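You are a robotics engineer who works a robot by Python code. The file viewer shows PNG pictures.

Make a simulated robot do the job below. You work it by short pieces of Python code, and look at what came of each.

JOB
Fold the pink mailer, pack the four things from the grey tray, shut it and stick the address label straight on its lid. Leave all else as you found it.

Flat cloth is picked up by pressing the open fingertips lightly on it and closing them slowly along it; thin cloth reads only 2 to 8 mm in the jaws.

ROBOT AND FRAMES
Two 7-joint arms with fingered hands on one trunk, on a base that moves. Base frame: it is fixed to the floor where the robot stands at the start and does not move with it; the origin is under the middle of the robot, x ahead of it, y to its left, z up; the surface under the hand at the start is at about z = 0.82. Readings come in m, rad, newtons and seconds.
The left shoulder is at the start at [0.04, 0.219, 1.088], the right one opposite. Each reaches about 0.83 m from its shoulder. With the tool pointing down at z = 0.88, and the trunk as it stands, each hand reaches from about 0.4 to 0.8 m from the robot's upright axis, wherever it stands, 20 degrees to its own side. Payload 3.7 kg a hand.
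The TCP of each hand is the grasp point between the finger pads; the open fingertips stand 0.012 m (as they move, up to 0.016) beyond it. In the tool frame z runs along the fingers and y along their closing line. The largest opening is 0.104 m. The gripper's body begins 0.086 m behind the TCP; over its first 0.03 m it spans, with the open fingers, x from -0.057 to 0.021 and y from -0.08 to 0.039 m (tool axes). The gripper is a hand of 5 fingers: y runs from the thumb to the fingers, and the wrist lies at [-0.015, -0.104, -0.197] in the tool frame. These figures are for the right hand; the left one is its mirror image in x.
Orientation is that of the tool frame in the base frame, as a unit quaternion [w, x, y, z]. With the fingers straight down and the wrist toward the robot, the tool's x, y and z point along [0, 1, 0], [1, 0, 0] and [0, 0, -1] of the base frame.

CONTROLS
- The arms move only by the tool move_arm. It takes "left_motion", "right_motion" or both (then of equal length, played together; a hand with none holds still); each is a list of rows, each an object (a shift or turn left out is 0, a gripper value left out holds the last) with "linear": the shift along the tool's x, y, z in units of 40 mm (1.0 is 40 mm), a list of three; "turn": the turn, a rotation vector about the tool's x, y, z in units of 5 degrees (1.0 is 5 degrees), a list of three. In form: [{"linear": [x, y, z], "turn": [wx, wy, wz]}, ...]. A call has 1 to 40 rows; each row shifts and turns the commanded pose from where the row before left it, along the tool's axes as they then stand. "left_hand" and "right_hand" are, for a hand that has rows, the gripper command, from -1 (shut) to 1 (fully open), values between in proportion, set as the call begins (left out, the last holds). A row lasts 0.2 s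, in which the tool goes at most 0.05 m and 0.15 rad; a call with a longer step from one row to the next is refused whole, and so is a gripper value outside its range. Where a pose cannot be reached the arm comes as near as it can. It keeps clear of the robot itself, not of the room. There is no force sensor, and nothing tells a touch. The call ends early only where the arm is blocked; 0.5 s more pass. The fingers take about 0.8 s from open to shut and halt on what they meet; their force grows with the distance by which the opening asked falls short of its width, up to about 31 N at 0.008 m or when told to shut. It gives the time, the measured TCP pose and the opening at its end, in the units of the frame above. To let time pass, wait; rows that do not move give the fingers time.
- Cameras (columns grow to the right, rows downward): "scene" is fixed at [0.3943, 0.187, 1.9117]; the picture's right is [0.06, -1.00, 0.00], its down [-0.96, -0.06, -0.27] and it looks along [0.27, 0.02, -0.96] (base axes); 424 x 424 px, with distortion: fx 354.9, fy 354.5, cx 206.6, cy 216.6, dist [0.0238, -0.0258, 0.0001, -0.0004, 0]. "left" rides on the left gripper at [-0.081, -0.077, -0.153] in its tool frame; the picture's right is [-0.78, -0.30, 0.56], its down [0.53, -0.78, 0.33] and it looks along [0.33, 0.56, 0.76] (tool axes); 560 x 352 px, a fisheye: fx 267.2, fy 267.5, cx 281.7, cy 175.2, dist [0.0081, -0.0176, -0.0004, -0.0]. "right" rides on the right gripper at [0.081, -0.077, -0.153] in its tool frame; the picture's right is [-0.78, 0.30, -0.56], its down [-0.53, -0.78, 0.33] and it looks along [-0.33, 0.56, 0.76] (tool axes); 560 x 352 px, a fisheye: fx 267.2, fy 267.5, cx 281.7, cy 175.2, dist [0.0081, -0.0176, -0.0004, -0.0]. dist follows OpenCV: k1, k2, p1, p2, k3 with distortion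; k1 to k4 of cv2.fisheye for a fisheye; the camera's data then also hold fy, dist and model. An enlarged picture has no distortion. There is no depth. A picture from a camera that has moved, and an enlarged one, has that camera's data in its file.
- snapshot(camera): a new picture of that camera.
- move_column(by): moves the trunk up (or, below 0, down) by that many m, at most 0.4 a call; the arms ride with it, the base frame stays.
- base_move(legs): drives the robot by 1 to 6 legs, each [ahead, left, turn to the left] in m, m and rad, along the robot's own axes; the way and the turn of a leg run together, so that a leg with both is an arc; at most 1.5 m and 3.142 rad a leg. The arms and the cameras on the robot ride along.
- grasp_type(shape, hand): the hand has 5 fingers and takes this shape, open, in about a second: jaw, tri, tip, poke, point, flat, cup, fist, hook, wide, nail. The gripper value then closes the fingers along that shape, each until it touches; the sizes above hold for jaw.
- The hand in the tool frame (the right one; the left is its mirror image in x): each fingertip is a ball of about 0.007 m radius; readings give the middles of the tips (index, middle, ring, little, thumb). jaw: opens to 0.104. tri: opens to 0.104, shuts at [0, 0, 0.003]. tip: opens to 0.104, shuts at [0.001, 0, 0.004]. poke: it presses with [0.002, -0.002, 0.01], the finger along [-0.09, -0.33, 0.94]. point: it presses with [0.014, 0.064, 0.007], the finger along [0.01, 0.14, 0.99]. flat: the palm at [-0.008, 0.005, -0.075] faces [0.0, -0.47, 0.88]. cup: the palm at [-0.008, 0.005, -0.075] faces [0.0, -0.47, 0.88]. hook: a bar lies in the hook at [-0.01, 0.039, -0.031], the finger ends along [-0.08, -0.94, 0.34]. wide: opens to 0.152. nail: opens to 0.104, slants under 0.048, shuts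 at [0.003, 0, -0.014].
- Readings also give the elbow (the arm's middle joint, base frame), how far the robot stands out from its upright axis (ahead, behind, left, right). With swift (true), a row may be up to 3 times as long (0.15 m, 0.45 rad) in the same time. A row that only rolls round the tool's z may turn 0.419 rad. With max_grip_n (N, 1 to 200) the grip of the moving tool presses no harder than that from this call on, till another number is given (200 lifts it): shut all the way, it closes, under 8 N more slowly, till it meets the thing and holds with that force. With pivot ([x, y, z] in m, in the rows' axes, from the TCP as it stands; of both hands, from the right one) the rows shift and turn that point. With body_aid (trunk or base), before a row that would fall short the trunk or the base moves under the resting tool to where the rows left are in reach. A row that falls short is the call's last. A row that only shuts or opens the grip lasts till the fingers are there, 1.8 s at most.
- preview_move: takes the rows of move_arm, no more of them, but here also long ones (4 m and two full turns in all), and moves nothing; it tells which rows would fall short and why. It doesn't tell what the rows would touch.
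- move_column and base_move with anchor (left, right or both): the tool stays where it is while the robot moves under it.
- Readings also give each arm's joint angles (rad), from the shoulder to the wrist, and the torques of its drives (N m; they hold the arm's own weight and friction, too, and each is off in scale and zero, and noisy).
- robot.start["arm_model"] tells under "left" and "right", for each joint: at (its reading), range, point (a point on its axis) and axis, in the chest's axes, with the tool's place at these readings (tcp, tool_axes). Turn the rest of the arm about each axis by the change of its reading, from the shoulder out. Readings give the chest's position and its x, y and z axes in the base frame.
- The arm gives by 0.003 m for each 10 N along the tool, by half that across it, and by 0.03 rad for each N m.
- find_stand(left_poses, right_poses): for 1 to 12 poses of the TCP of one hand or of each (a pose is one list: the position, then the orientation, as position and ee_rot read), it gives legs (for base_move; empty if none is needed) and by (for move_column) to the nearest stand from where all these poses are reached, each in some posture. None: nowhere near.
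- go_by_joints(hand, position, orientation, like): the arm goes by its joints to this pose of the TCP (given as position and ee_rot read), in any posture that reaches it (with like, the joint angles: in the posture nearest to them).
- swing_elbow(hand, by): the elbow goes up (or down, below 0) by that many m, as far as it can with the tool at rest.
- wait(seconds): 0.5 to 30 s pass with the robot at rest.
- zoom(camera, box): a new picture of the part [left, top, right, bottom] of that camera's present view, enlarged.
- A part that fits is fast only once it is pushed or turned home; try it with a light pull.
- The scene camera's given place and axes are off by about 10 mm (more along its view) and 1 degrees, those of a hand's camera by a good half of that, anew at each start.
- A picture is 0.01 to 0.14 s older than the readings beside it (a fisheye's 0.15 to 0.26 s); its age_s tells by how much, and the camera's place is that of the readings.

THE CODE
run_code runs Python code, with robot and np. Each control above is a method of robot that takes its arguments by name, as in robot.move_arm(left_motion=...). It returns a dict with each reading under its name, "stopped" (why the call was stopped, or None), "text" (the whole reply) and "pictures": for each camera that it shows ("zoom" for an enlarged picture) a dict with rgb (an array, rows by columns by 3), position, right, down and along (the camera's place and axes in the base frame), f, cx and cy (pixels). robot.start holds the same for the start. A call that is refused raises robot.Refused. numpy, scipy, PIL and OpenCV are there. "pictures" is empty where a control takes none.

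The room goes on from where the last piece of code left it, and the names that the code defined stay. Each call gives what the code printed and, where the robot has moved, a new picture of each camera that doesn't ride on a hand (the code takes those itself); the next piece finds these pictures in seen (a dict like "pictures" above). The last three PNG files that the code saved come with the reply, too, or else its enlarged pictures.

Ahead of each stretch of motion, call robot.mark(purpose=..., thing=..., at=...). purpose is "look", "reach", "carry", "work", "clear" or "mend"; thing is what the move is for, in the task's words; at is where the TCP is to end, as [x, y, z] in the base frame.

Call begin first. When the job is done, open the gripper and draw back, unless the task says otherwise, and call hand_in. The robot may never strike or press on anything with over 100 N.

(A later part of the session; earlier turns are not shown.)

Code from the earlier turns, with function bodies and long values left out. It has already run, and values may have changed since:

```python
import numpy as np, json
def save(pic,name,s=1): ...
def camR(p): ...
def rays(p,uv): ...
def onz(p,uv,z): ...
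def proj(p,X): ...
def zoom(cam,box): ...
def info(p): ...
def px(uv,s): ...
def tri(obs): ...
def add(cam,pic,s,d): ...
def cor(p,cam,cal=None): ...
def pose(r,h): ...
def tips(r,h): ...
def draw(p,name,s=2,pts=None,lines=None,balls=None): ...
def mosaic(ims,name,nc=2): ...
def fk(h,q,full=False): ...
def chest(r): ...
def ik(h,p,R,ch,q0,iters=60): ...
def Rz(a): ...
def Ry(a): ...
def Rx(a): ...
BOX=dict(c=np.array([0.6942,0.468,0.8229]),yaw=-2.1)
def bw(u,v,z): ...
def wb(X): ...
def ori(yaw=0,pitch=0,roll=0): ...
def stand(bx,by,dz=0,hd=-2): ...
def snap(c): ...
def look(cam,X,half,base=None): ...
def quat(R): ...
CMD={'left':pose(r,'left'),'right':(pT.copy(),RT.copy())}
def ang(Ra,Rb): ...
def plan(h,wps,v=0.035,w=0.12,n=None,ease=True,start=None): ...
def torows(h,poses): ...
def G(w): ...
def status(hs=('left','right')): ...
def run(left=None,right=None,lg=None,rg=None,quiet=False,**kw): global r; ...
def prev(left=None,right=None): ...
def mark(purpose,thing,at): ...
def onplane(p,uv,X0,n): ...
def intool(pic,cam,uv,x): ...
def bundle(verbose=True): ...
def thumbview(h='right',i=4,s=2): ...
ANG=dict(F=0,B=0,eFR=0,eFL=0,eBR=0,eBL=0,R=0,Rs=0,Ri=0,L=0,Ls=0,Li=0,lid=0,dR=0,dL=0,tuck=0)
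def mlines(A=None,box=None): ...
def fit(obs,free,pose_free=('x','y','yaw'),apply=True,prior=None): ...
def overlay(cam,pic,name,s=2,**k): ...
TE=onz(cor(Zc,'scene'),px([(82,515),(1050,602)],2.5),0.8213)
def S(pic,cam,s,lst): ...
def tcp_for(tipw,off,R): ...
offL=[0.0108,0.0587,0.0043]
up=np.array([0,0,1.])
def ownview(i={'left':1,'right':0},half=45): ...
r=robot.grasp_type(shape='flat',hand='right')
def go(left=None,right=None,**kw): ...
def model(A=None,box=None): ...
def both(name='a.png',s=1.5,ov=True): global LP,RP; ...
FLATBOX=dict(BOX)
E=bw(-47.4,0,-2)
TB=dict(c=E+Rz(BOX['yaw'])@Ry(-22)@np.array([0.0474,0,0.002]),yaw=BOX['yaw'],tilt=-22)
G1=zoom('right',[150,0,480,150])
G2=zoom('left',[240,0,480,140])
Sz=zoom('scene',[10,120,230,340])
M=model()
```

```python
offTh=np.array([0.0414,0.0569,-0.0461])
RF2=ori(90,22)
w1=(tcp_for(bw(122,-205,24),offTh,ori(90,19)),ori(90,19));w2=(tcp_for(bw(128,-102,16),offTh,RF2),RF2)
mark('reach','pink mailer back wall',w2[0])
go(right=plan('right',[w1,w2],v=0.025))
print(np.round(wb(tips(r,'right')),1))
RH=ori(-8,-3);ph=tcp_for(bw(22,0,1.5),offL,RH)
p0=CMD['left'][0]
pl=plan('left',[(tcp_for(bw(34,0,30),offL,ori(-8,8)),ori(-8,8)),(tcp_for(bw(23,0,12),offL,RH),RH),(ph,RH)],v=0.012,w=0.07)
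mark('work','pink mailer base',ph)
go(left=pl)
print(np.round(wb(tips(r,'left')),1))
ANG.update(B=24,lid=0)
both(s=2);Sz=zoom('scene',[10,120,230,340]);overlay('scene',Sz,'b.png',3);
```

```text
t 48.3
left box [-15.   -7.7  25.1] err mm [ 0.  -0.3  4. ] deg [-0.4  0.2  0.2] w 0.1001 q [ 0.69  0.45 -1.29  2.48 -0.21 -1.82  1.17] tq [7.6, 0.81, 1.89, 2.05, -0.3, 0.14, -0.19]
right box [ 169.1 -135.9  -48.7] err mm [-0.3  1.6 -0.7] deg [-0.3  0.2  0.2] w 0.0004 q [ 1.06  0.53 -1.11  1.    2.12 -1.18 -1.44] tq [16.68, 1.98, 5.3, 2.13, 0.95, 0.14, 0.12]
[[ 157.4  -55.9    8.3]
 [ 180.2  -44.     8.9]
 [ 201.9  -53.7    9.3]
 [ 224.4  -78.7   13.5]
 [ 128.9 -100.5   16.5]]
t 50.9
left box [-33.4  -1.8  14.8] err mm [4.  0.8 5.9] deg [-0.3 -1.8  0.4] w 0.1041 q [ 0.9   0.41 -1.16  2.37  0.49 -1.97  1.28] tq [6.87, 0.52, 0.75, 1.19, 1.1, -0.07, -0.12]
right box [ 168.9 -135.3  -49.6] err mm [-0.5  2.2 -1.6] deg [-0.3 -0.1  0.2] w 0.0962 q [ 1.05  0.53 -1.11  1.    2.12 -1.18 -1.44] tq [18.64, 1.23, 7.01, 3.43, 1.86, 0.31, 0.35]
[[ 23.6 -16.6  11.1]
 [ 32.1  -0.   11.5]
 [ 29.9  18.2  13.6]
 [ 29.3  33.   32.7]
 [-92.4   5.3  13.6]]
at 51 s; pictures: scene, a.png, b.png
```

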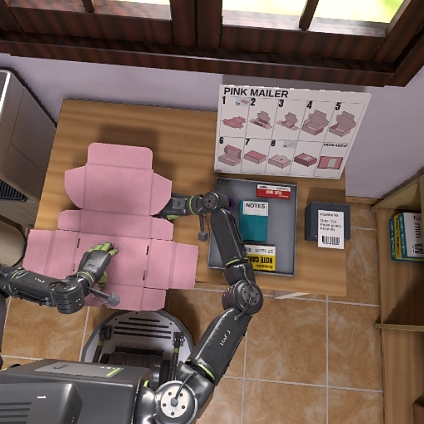

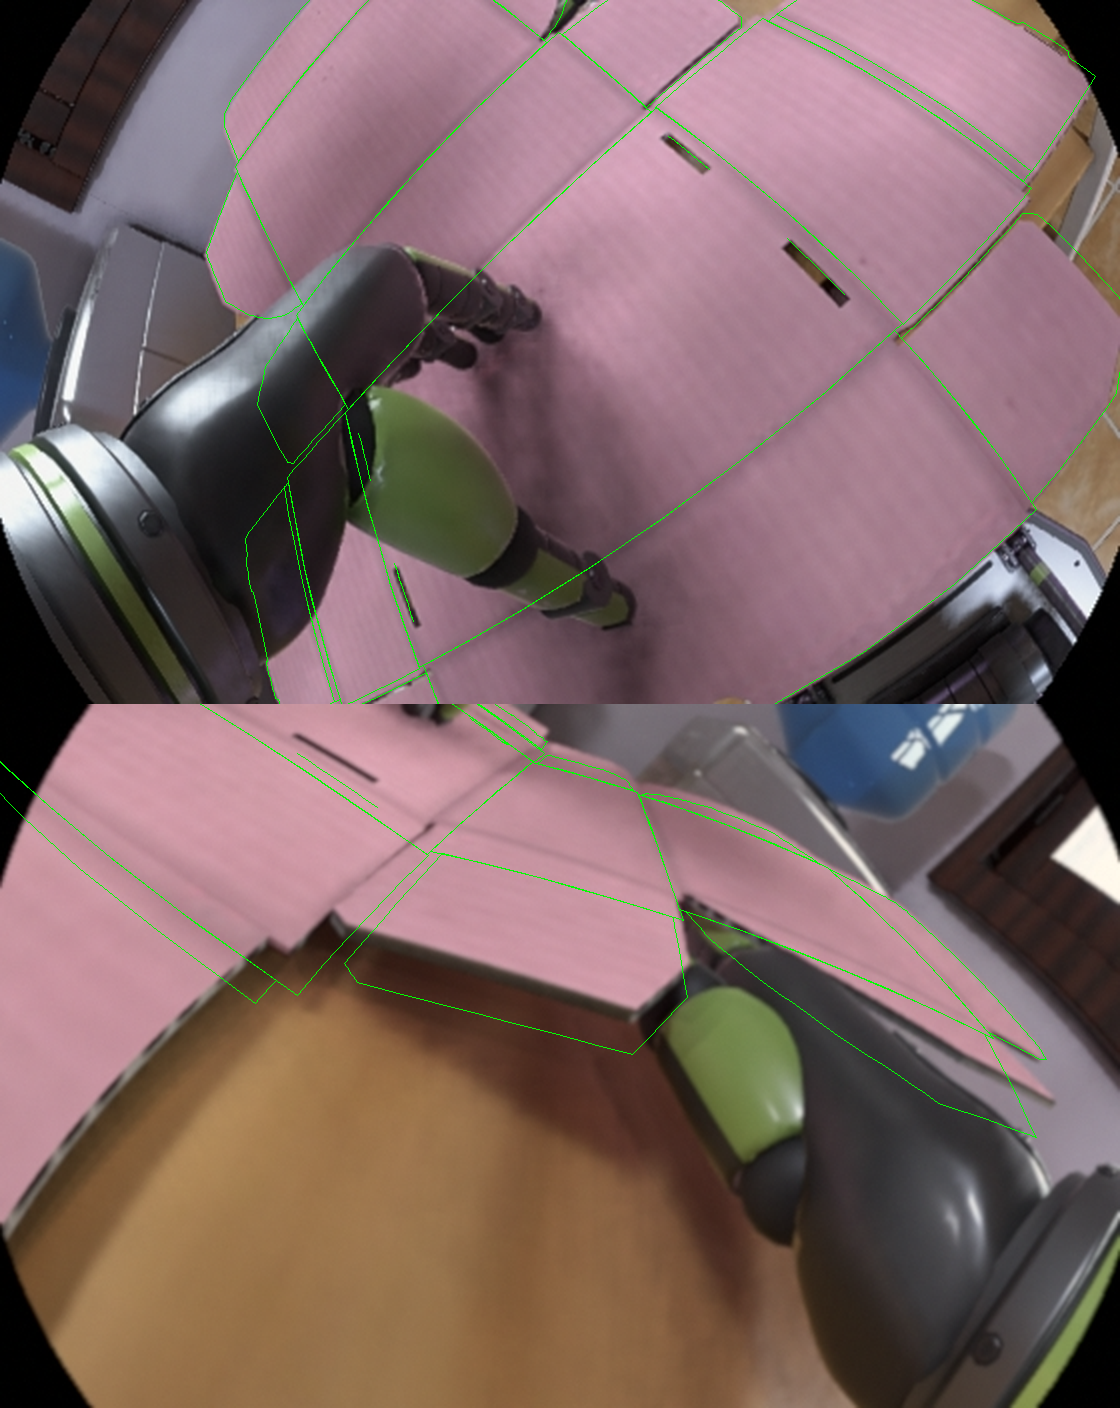

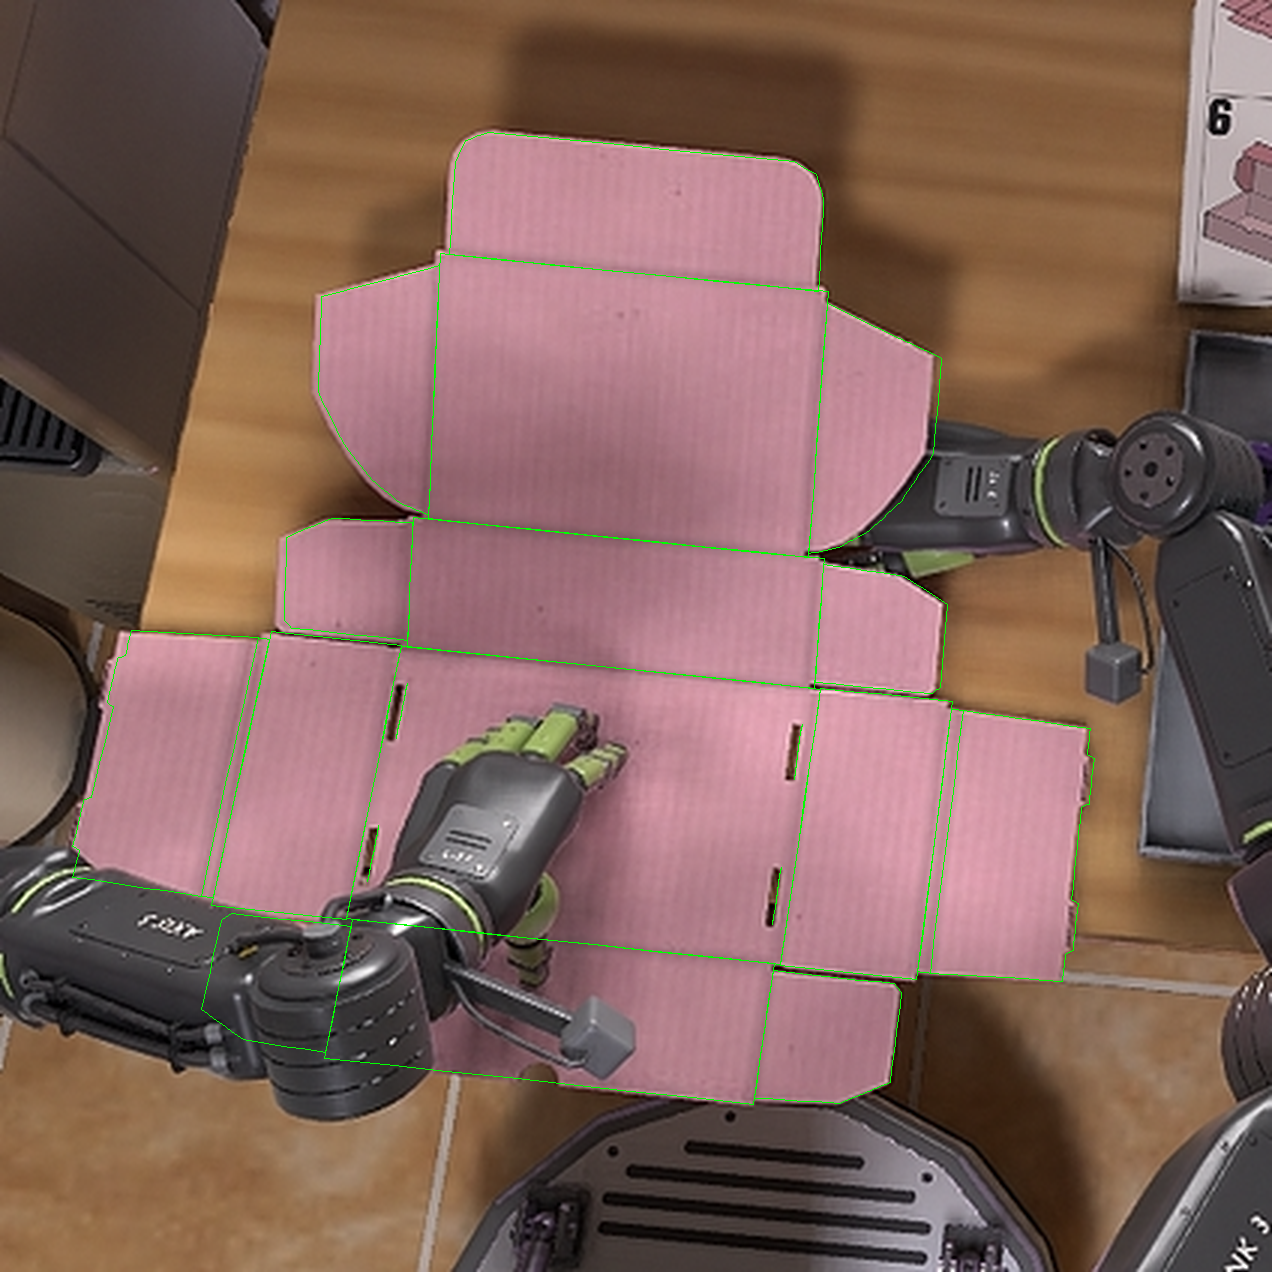

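```python
def arcB(th,r_=60,v=-100):
    t=np.radians(th);return bw(75+r_*np.cos(t)+9*np.sin(t),v,r_*np.sin(t)-9*np.cos(t))
def easen(a,b,n):
    tt=np.linspace(0,1,401);vel=np.minimum(1,np.minimum(tt,1-tt)/0.22+0.15);cs=np.r_[0,np.cumsum((vel[1:]+vel[:-1])/2)]
    return a+(b-a)*np.interp(np.arange(1,n+1)/n,tt,cs/cs[-1])
pr=[(tcp_for(arcB(t),offTh,RF2),RF2) for t in easen(25,103,13)]
pl=plan('left',[(CMD['left'][0]-up*0.003,CMD['left'][1])],n=2)
mark('work','pink mailer back wall',pr[-1][0])
go(left=pl,right=pr)
print(np.round(wb(tips(r,'right')),1));print(np.round(wb(tips(r,'left')),1))
ANG.update(B=103,lid=0)
both(s=2);Sz=zoom('scene',[10,140,230,360]);overlay('scene',Sz,'b.png',3);
```

```text
t 54.1
left box [-38.1  -2.3  12.9] err mm [-0.8  0.2  7. ] deg [-0.3 -1.6  0.2] w 0.1041 q [ 0.94  0.43 -1.21  2.37  0.52 -1.94  1.33] tq [8.06, 1.46, 1.8, -0.27, -0.05, -0.12, -0.12]
right box [ 111.6 -135.2   -1. ] err mm [-0.1  0.3  2.5] deg [ 0.2  0.3 -0.2] w 0.0962 q [ 1.03  0.73 -1.12  1.42  2.11 -1.07 -1.21] tq [13.11, 2.59, 4.99, 2.86, 0.76, -0.43, -0.06]
[[ 100.   -55.    57.8]
 [ 123.5  -43.9   57.3]
 [ 145.2  -53.8   57.6]
 [ 167.4  -79.    61.6]
 [  72.7 -100.6   65.5]]
[[ 18.8 -17.3   9. ]
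 [ 24.9   0.1   7.5]
 [ 25.2  17.4  11.4]
 [ 24.7  32.2  30.5]
 [-97.1   5.   11.9]]
at 54 s; pictures: scene, a.png, b.png
```

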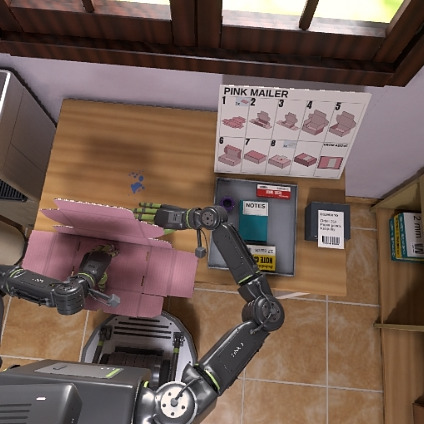

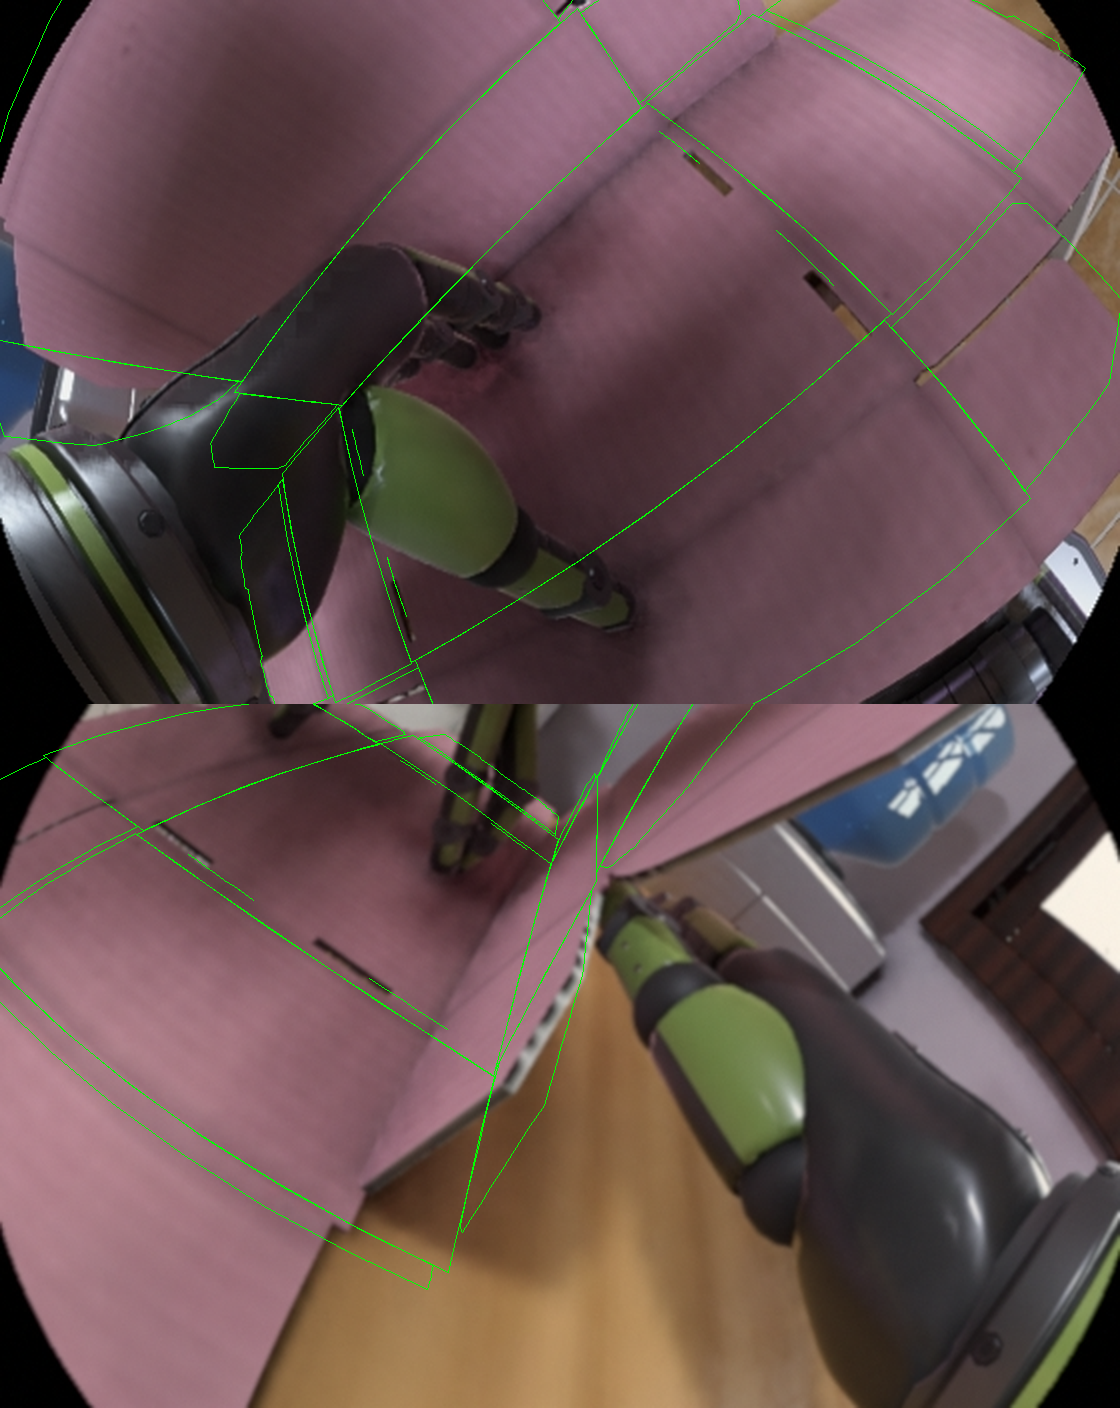

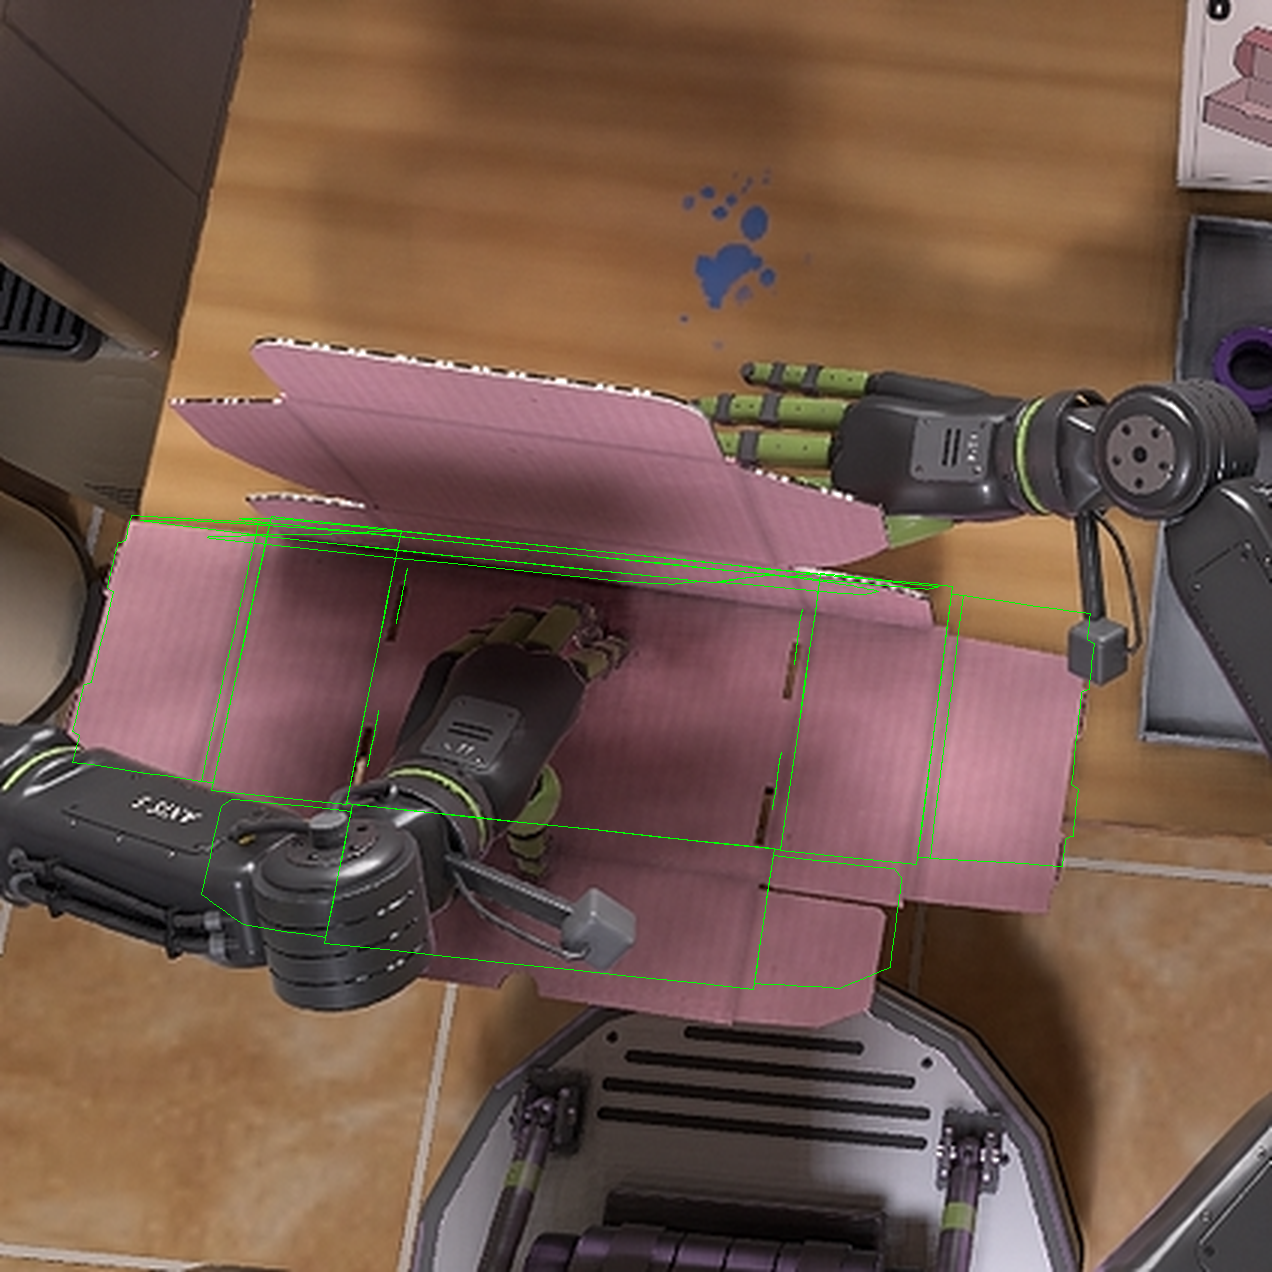

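```python
ANG.update(B=82,lid=0)
fit(S(Sz,'scene',3,[((133,521),'Li',10),((1048,912),'Ri',1),((734,1024),'F',1),((797,643),'slotRf',0),((788,698),'slotRf',1),((768,788),'slotRn',1),((171,402),'dL',5),((283,396),'lid',2),((247,498),'eBL',3),((882,507),'dR',5)])+S(LP,'left',2,[((688,153),'slotRf',0),((728,191),'slotRf',1),((810,276),'slotRn',1)]),['B','lid'])
print('table edge',wb(TE))
def JT(h,X):
    c,C=chest(r);x,Xr,P,A=fk(h,r[h+'_joint angles'],True);P=P@C.T+c;A=A@C.T
    return np.cross(A,X-P)@Rz(BOX['yaw'])   # torque per N that the tool exerts along u,v,z
print(JT('right',tips(r,'right')[4]));print(JT('left',tips(r,'left')[1]))
print(np.round(wb(tips(r,'right')),1));print(np.round(wb(tips(r,'left')),1))
both(s=2);overlay('scene',Sz,'b.png',3);
```

```text
{'B': 84.2, 'lid': -1.5} {'c': array([0.5354, 0.4828, 0.8233]), 'yaw': np.float64(-5.0516798412039385)} rms 1.31
table edge [[ -47.9639  258.231    -2.0323]
 [   6.5768 -675.294    -2.0323]]
[[ 0.1992  0.0103  0.4208]
 [ 0.1621 -0.4553 -0.0816]
 [ 0.1948 -0.0216  0.3827]
 [-0.3138  0.1862  0.1397]
 [-0.0511  0.0606  0.1993]
 [ 0.2003  0.0781  0.0482]
 [ 0.0378  0.0284  0.0449]]
[[ 0.2572  0.0136  0.3742]
 [ 0.1188  0.4615 -0.1043]
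 [ 0.2018  0.0219  0.2867]
 [-0.2101 -0.1607  0.1686]
 [-0.1922 -0.0448 -0.1474]
 [ 0.0244 -0.2577  0.0398]
 [ 0.0021  0.0116  0.0007]]
[[116.9 -51.5  57.8]
 [140.  -39.5  57.3]
 [162.  -48.3  57.6]
 [185.4 -72.5  61.6]
 [ 91.6 -98.3  65.5]]
[[ 34.1 -17.5   9. ]
 [ 39.5   0.2   7.5]
 [ 39.1  17.5  11.4]
 [ 37.9  32.3  30.5]
 [-82.6  -0.2  11.9]]
at 54 s; pictures: a.png, b.png
```

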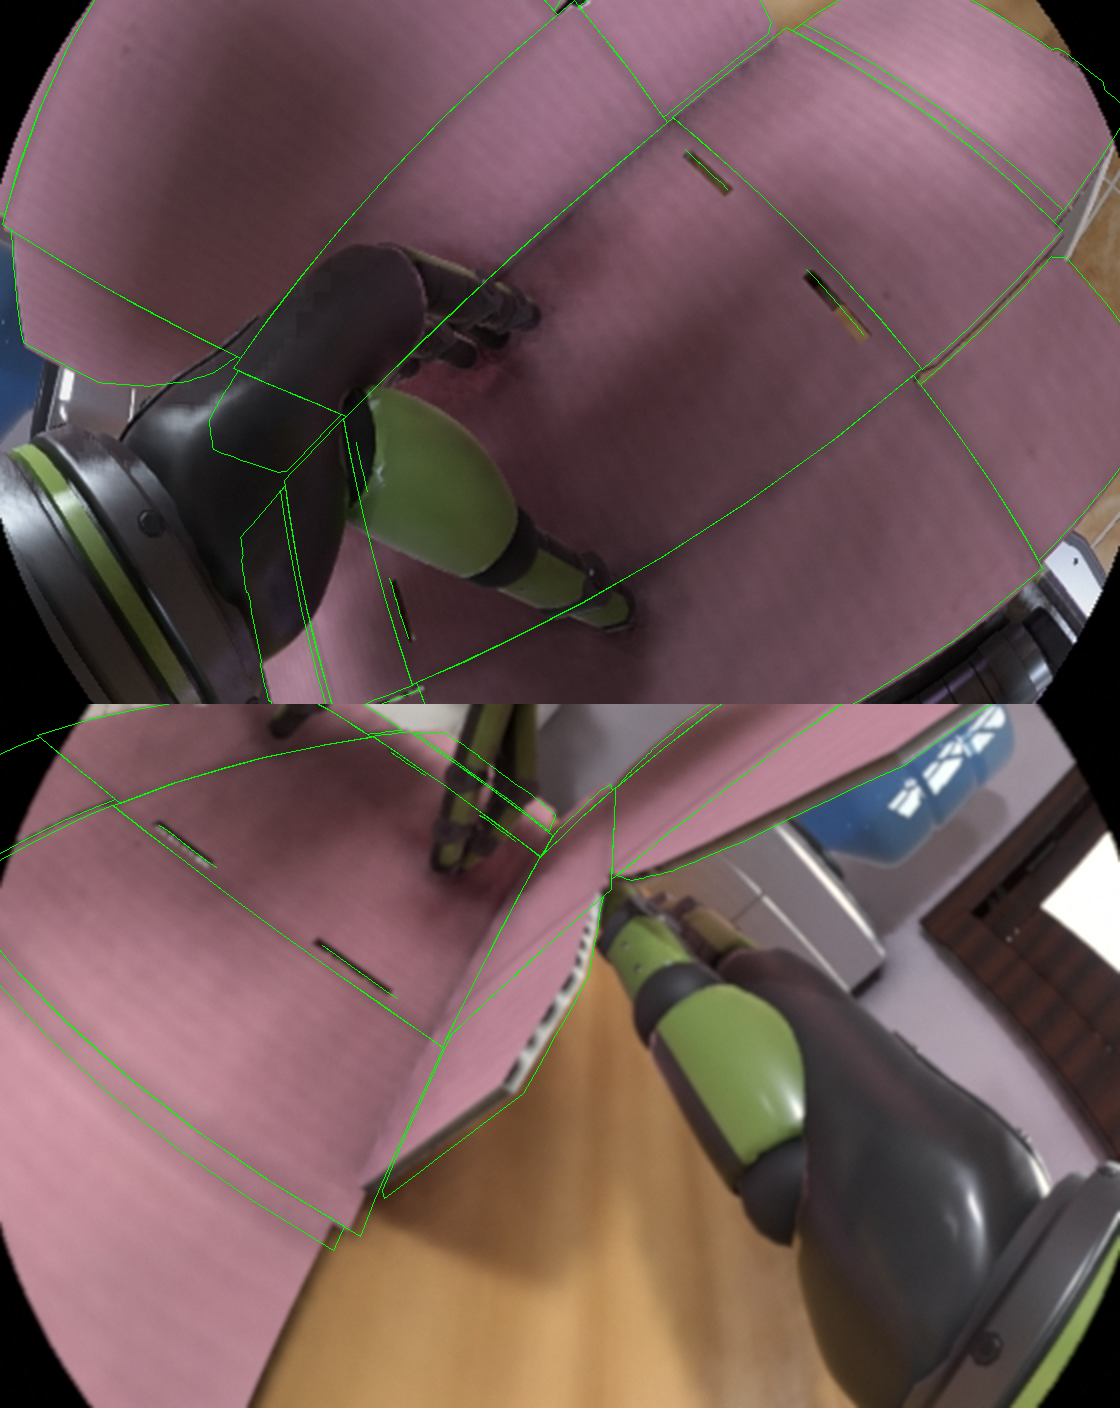

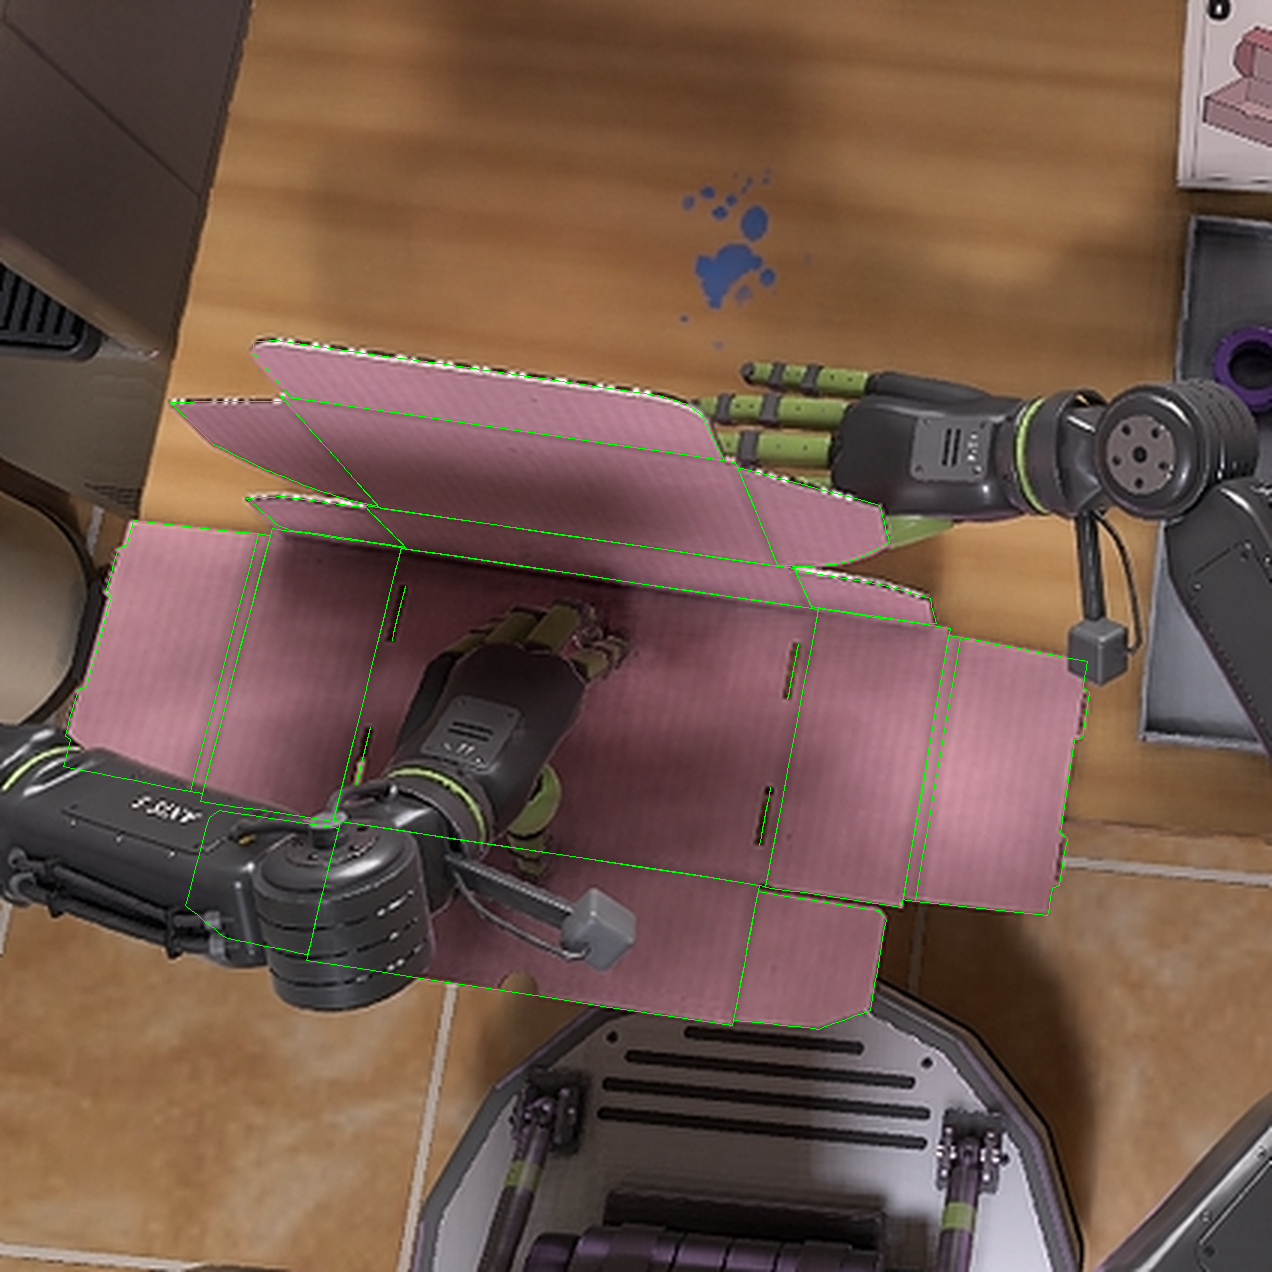

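```python
RF3=CMD['right'][1]
mark('work','pink mailer back wall',tcp_for(arcB(105,62,-98),offTh,RF3))
go(left=plan('left',[(CMD['left'][0]-up*0.006,CMD['left'][1])],n=2))
pr=[(tcp_for(arcB(t,63,-98),offTh,RF3),RF3) for t in easen(85,106,6)]
go(right=pr)
print(np.round(wb(tips(r,'right')),1)[4]);print(np.round(wb(tips(r,'left')),1))
ANG.update(B=104,lid=0)
both(s=2);Sz=zoom('scene',[10,140,230,360]);overlay('scene',Sz,'b.png',3);
```

```text
t 55.1
left box [-22.3  -5.3   9.5] err mm [ 0.2 -0.1  9.6] deg [-0.4 -2.7  0.2] w 0.104 q [ 0.99  0.45 -1.27  2.37  0.52 -1.9   1.38] tq [5.08, 1.44, -0.44, -0.88, 1.04, -0.28, -0.1]
right box [ 130.8 -131.1   -1.8] err mm [-1.3  0.4  1.7] deg [-0.1  0.3 -0.2] w 0.0962 q [ 1.03  0.73 -1.12  1.43  2.1  -1.07 -1.2 ] tq [13.89, 3.02, 5.26, 2.92, 0.73, -0.41, -0.05]
t 56.8
left box [-19.3  -6.   10.9] err mm [ 3.3 -0.8 11. ] deg [-0.5 -3.   0.4] w 0.1041 q [ 0.99  0.45 -1.28  2.38  0.52 -1.9   1.38] tq [4.55, 0.92, -0.8, -0.99, 1.73, -0.17, -0.19]
right box [ 108.7 -132.     0.6] err mm [-0.5 -0.4  1.6] deg [ 0.2  0.1 -0. ] w 0.0962 q [ 1.    0.79 -1.11  1.54  2.09 -1.02 -1.16] tq [12.71, 2.51, 6.13, 2.83, 1.09, -0.06, 0.05]
[ 73.2 -97.   67.2]
[[ 38.4 -18.3   8.4]
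 [ 41.4  -0.2   7.4]
 [ 43.1  16.8  11. ]
 [ 41.4  31.5  30. ]
 [-78.5  -1.5   8.4]]
at 57 s; pictures: scene, a.png, b.png
```

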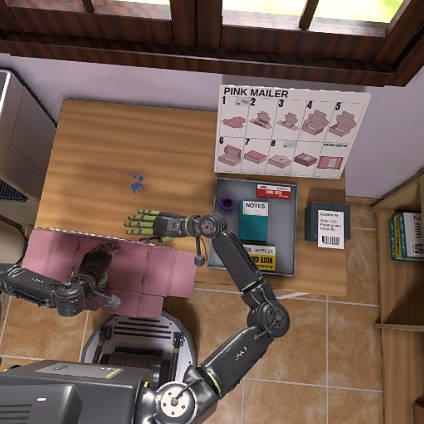

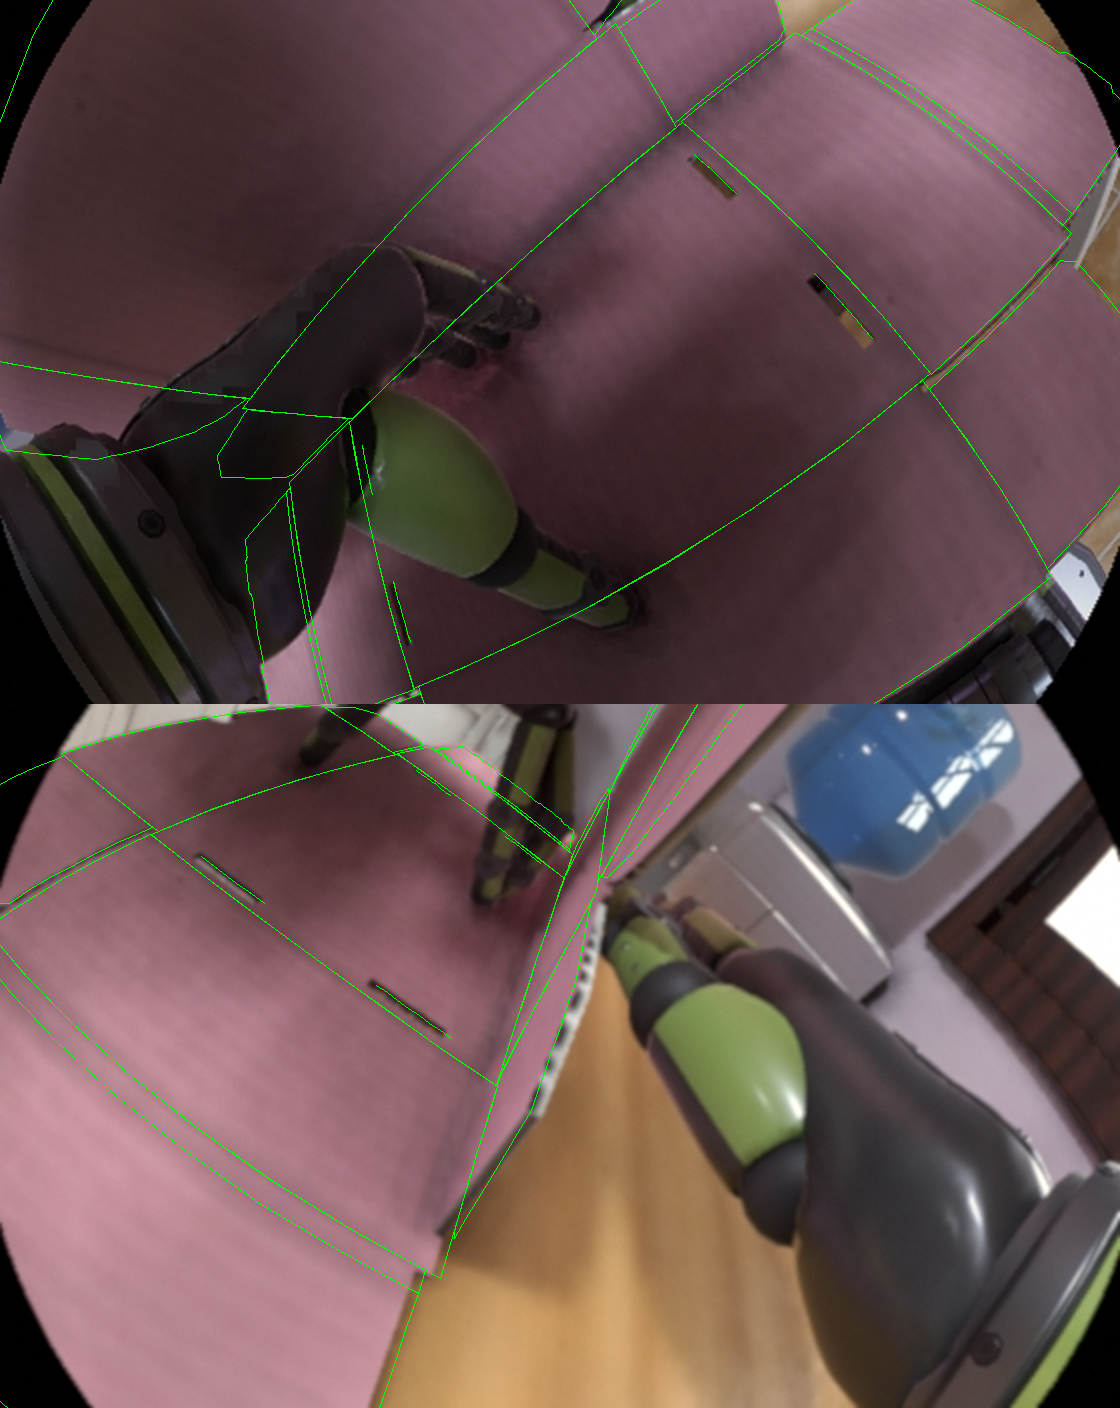

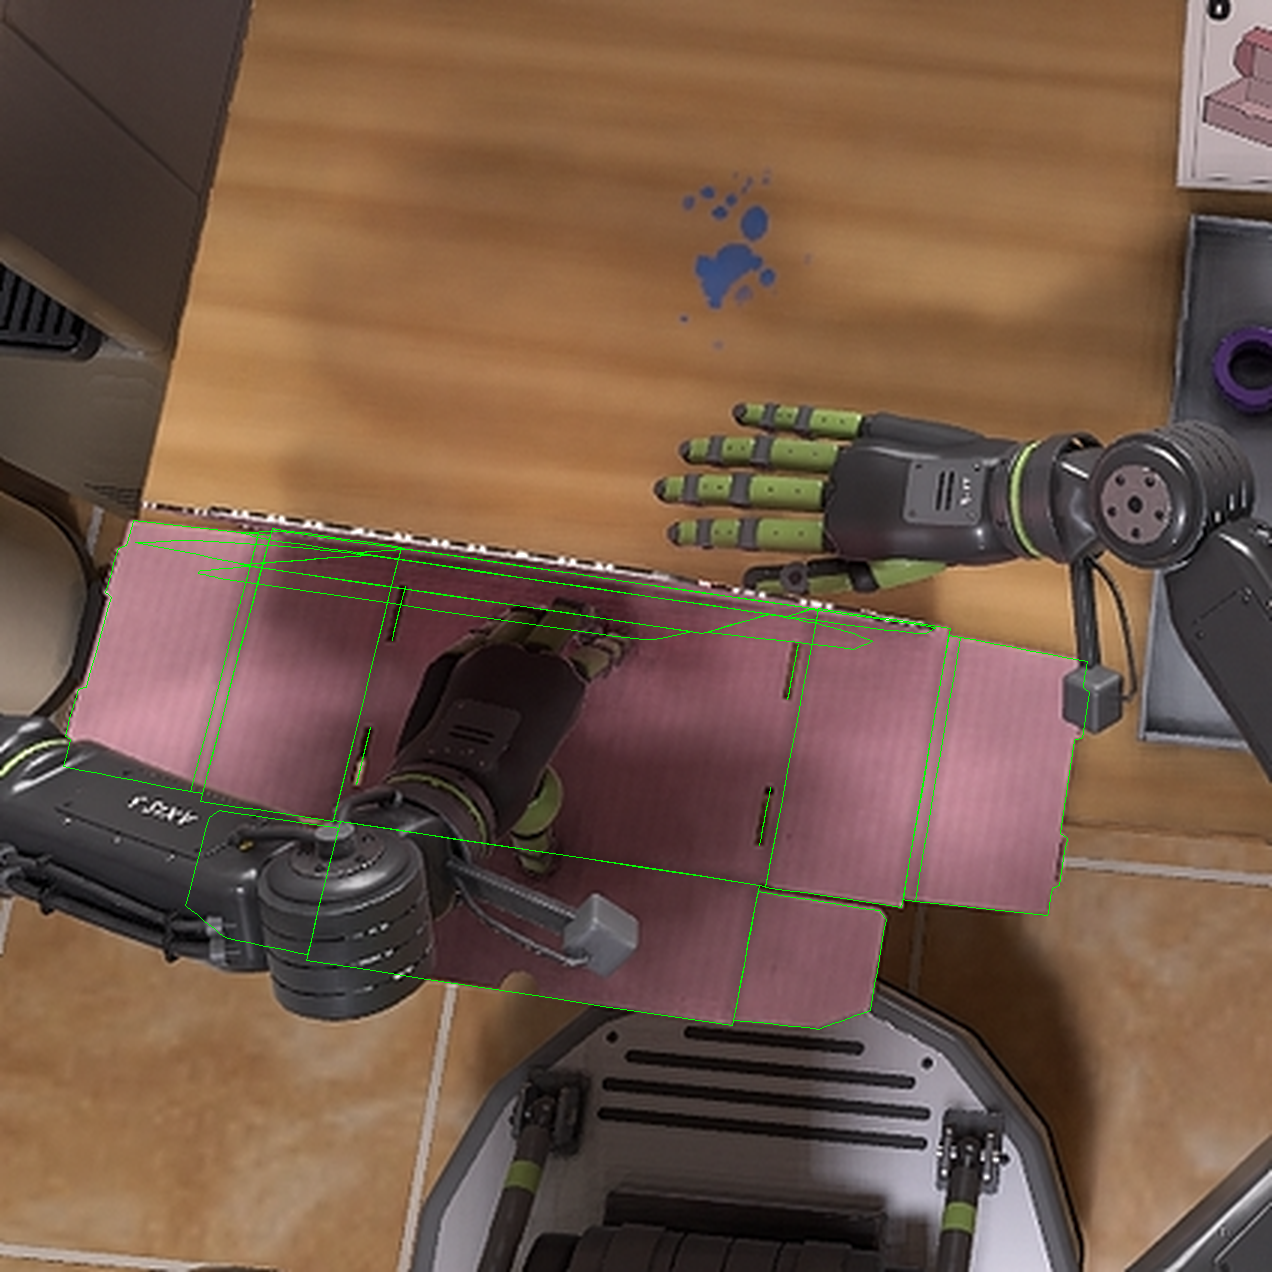

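```python
pr=[(tcp_for(arcB(t,62,-98),offTh,RF3),RF3) for t in (110,113)]
go(right=pr)
Sz=zoom('scene',[10,140,230,360]);ANG.update(B=106);overlay('scene',Sz,'a.png',2.5)
print(np.round(wb(tips(r,'right')),1)[4])
pr=plan('right',[(tcp_for(arcB(90,62,-100),offTh,RF3),RF3),(tcp_for(arcB(66,66,-125),offTh,RF3),RF3)],v=0.02)
mark('clear','pink mailer back wall',pr[-1][0])
go(right=pr)
Sz2=zoom('scene',[10,140,230,360]);ANG.update(B=87);overlay('scene',Sz2,'b.png',2.5);
```

```text
t 57.7
left box [-19.   -6.   10.4] err mm [ 3.6 -0.8 10.5] deg [-0.5 -2.9  0.4] w 0.104 q [ 0.99  0.45 -1.27  2.37  0.52 -1.9   1.38] tq [4.39, 1.36, -0.55, -0.61, 1.72, -0.24, -0.2]
right box [ 101.2 -131.4   -2.5] err mm [-0.8  0.3  0.9] deg [0.3 0.3 0.2] w 0.0962 q [ 0.99  0.8  -1.11  1.57  2.09 -1.01 -1.15] tq [11.84, 3.3, 4.99, 2.53, 0.54, -0.06, -0.04]
[ 69.1 -95.5  63.6]
t 59.1
left box [-18.4  -5.9  11.4] err mm [ 4.2 -0.8 11.5] deg [-0.5 -3.   0.4] w 0.104 q [ 0.99  0.45 -1.27  2.37  0.52 -1.9   1.38] tq [3.78, 1.57, -0.71, -0.54, 2.07, -0.21, -0.22]
right box [ 152.2 -158.7   -6.8] err mm [-0.8 -0.1  0.6] deg [-0.1 -0.   0.2] w 0.0962 q [ 1.05  0.72 -1.09  1.29  2.14 -1.16 -1.31] tq [15.47, 3.41, 6.05, 2.51, 0.95, 0.16, 0.19]
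at 59 s; pictures: scene, a.png, b.png
```

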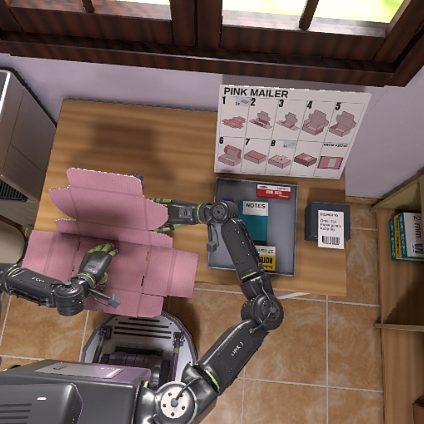

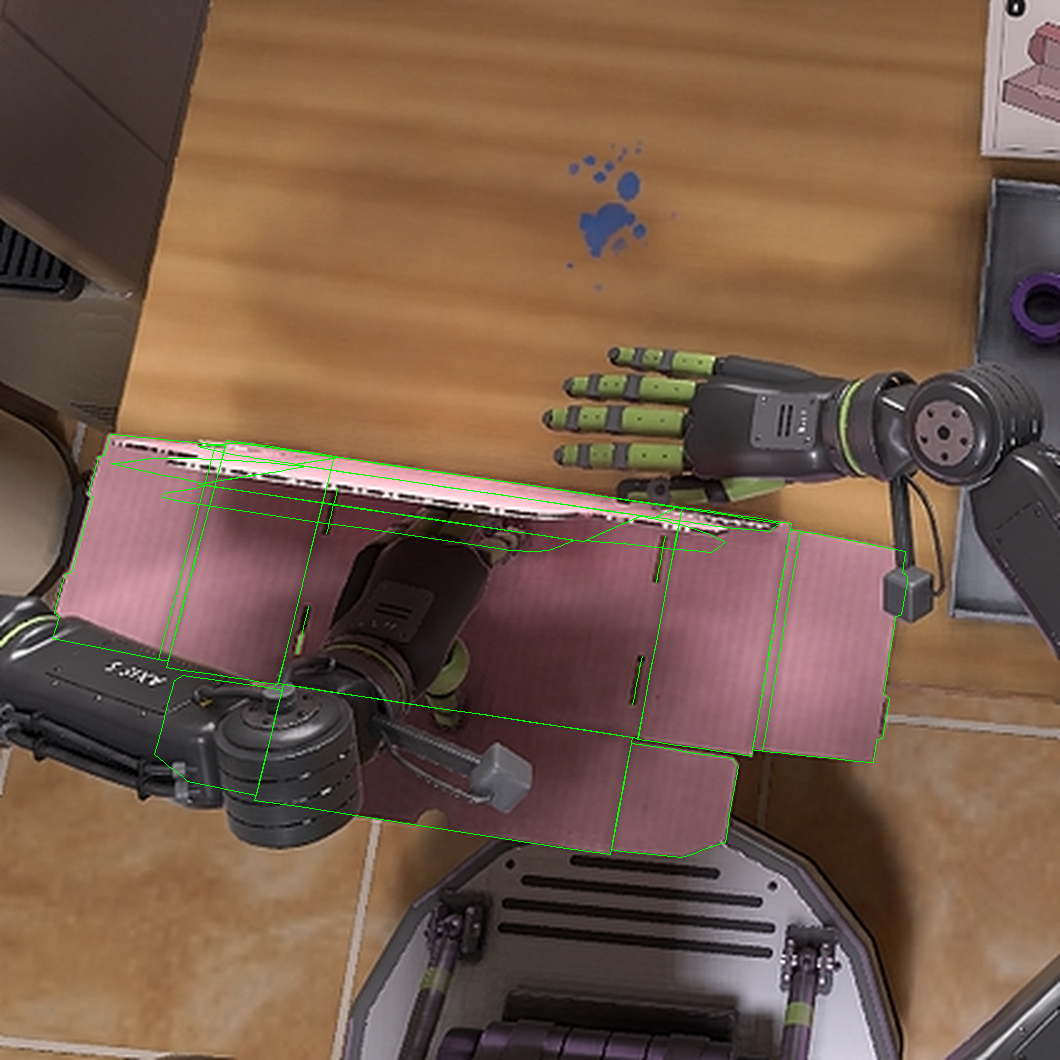

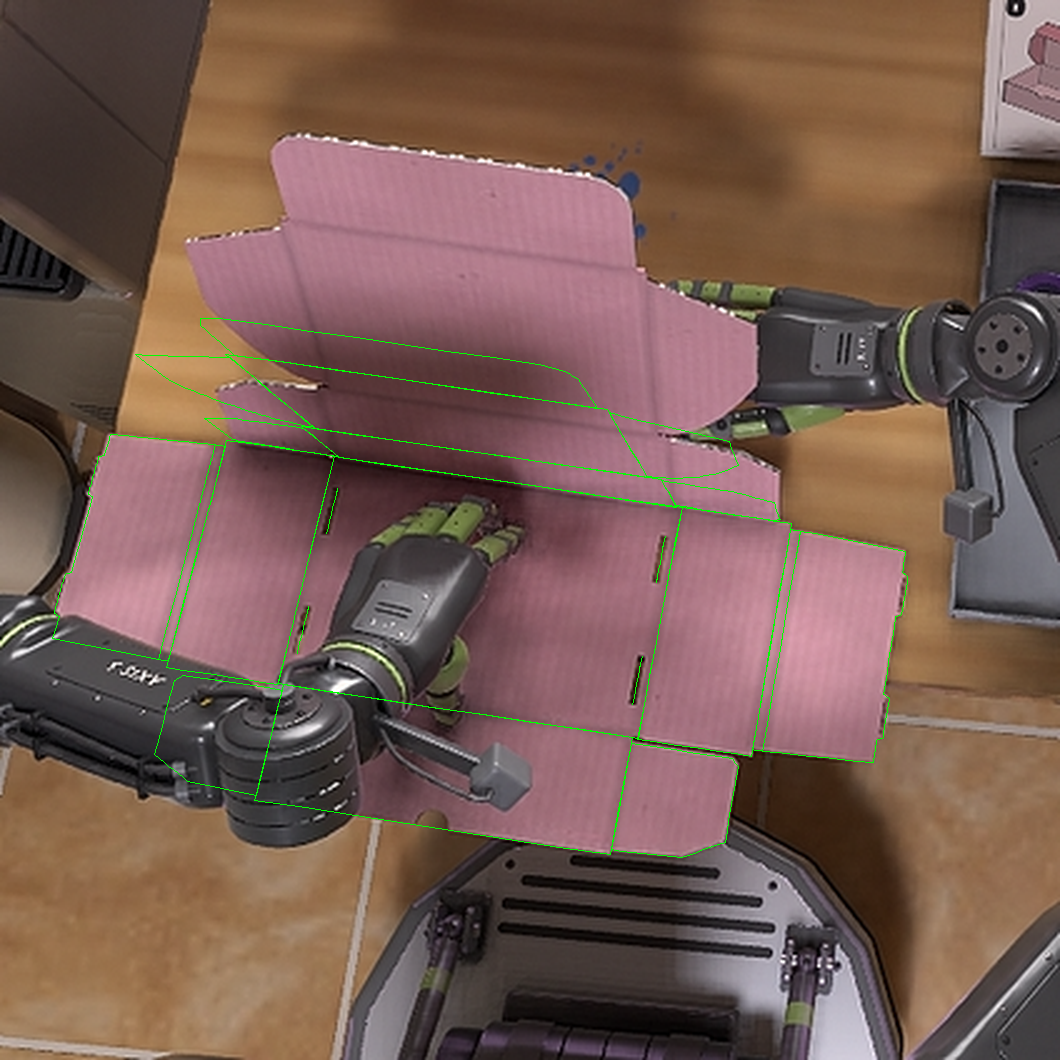

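```python
ANG.update(B=103,lid=0)
fit(S(Sz,'scene',2.5,[((115,445),'dL',5),((715,530),'dR',5)]),['B'],pose_free=())
ANG.update(B=62,lid=0)
fit(S(Sz2,'scene',2.5,[((186,241),'dL',5),((283,219),'lid',2),((644,269),'lid',1),((757,324),'dR',5),((218,389),'eBL',3),((780,469),'eBR',3),((658,435),'lid',0)]),['B','lid'],pose_free=())
print(np.round(wb(tips(r,'right')),1))
G1=look('right',tips(r,'right')[4],70);overlay('right',G1,'a.png',2,balls=tips(r,'right')[[4]]);
```

```text
{'B': 102.5} {'c': array([0.5354, 0.4828, 0.8233]), 'yaw': np.float64(-5.0516798412039385)} rms 1.14
{'B': 62.9, 'lid': -0.0} {'c': array([0.5354, 0.4828, 0.8233]), 'yaw': np.float64(-5.0516798412039385)} rms 0.85
[[ 136.1  -79.    51.6]
 [ 159.1  -66.7   51.2]
 [ 181.2  -75.4   51.6]
 [ 204.7  -99.4   55.9]
 [ 114.1 -124.4   58.9]]
at 59 s; pictures: a.png
```

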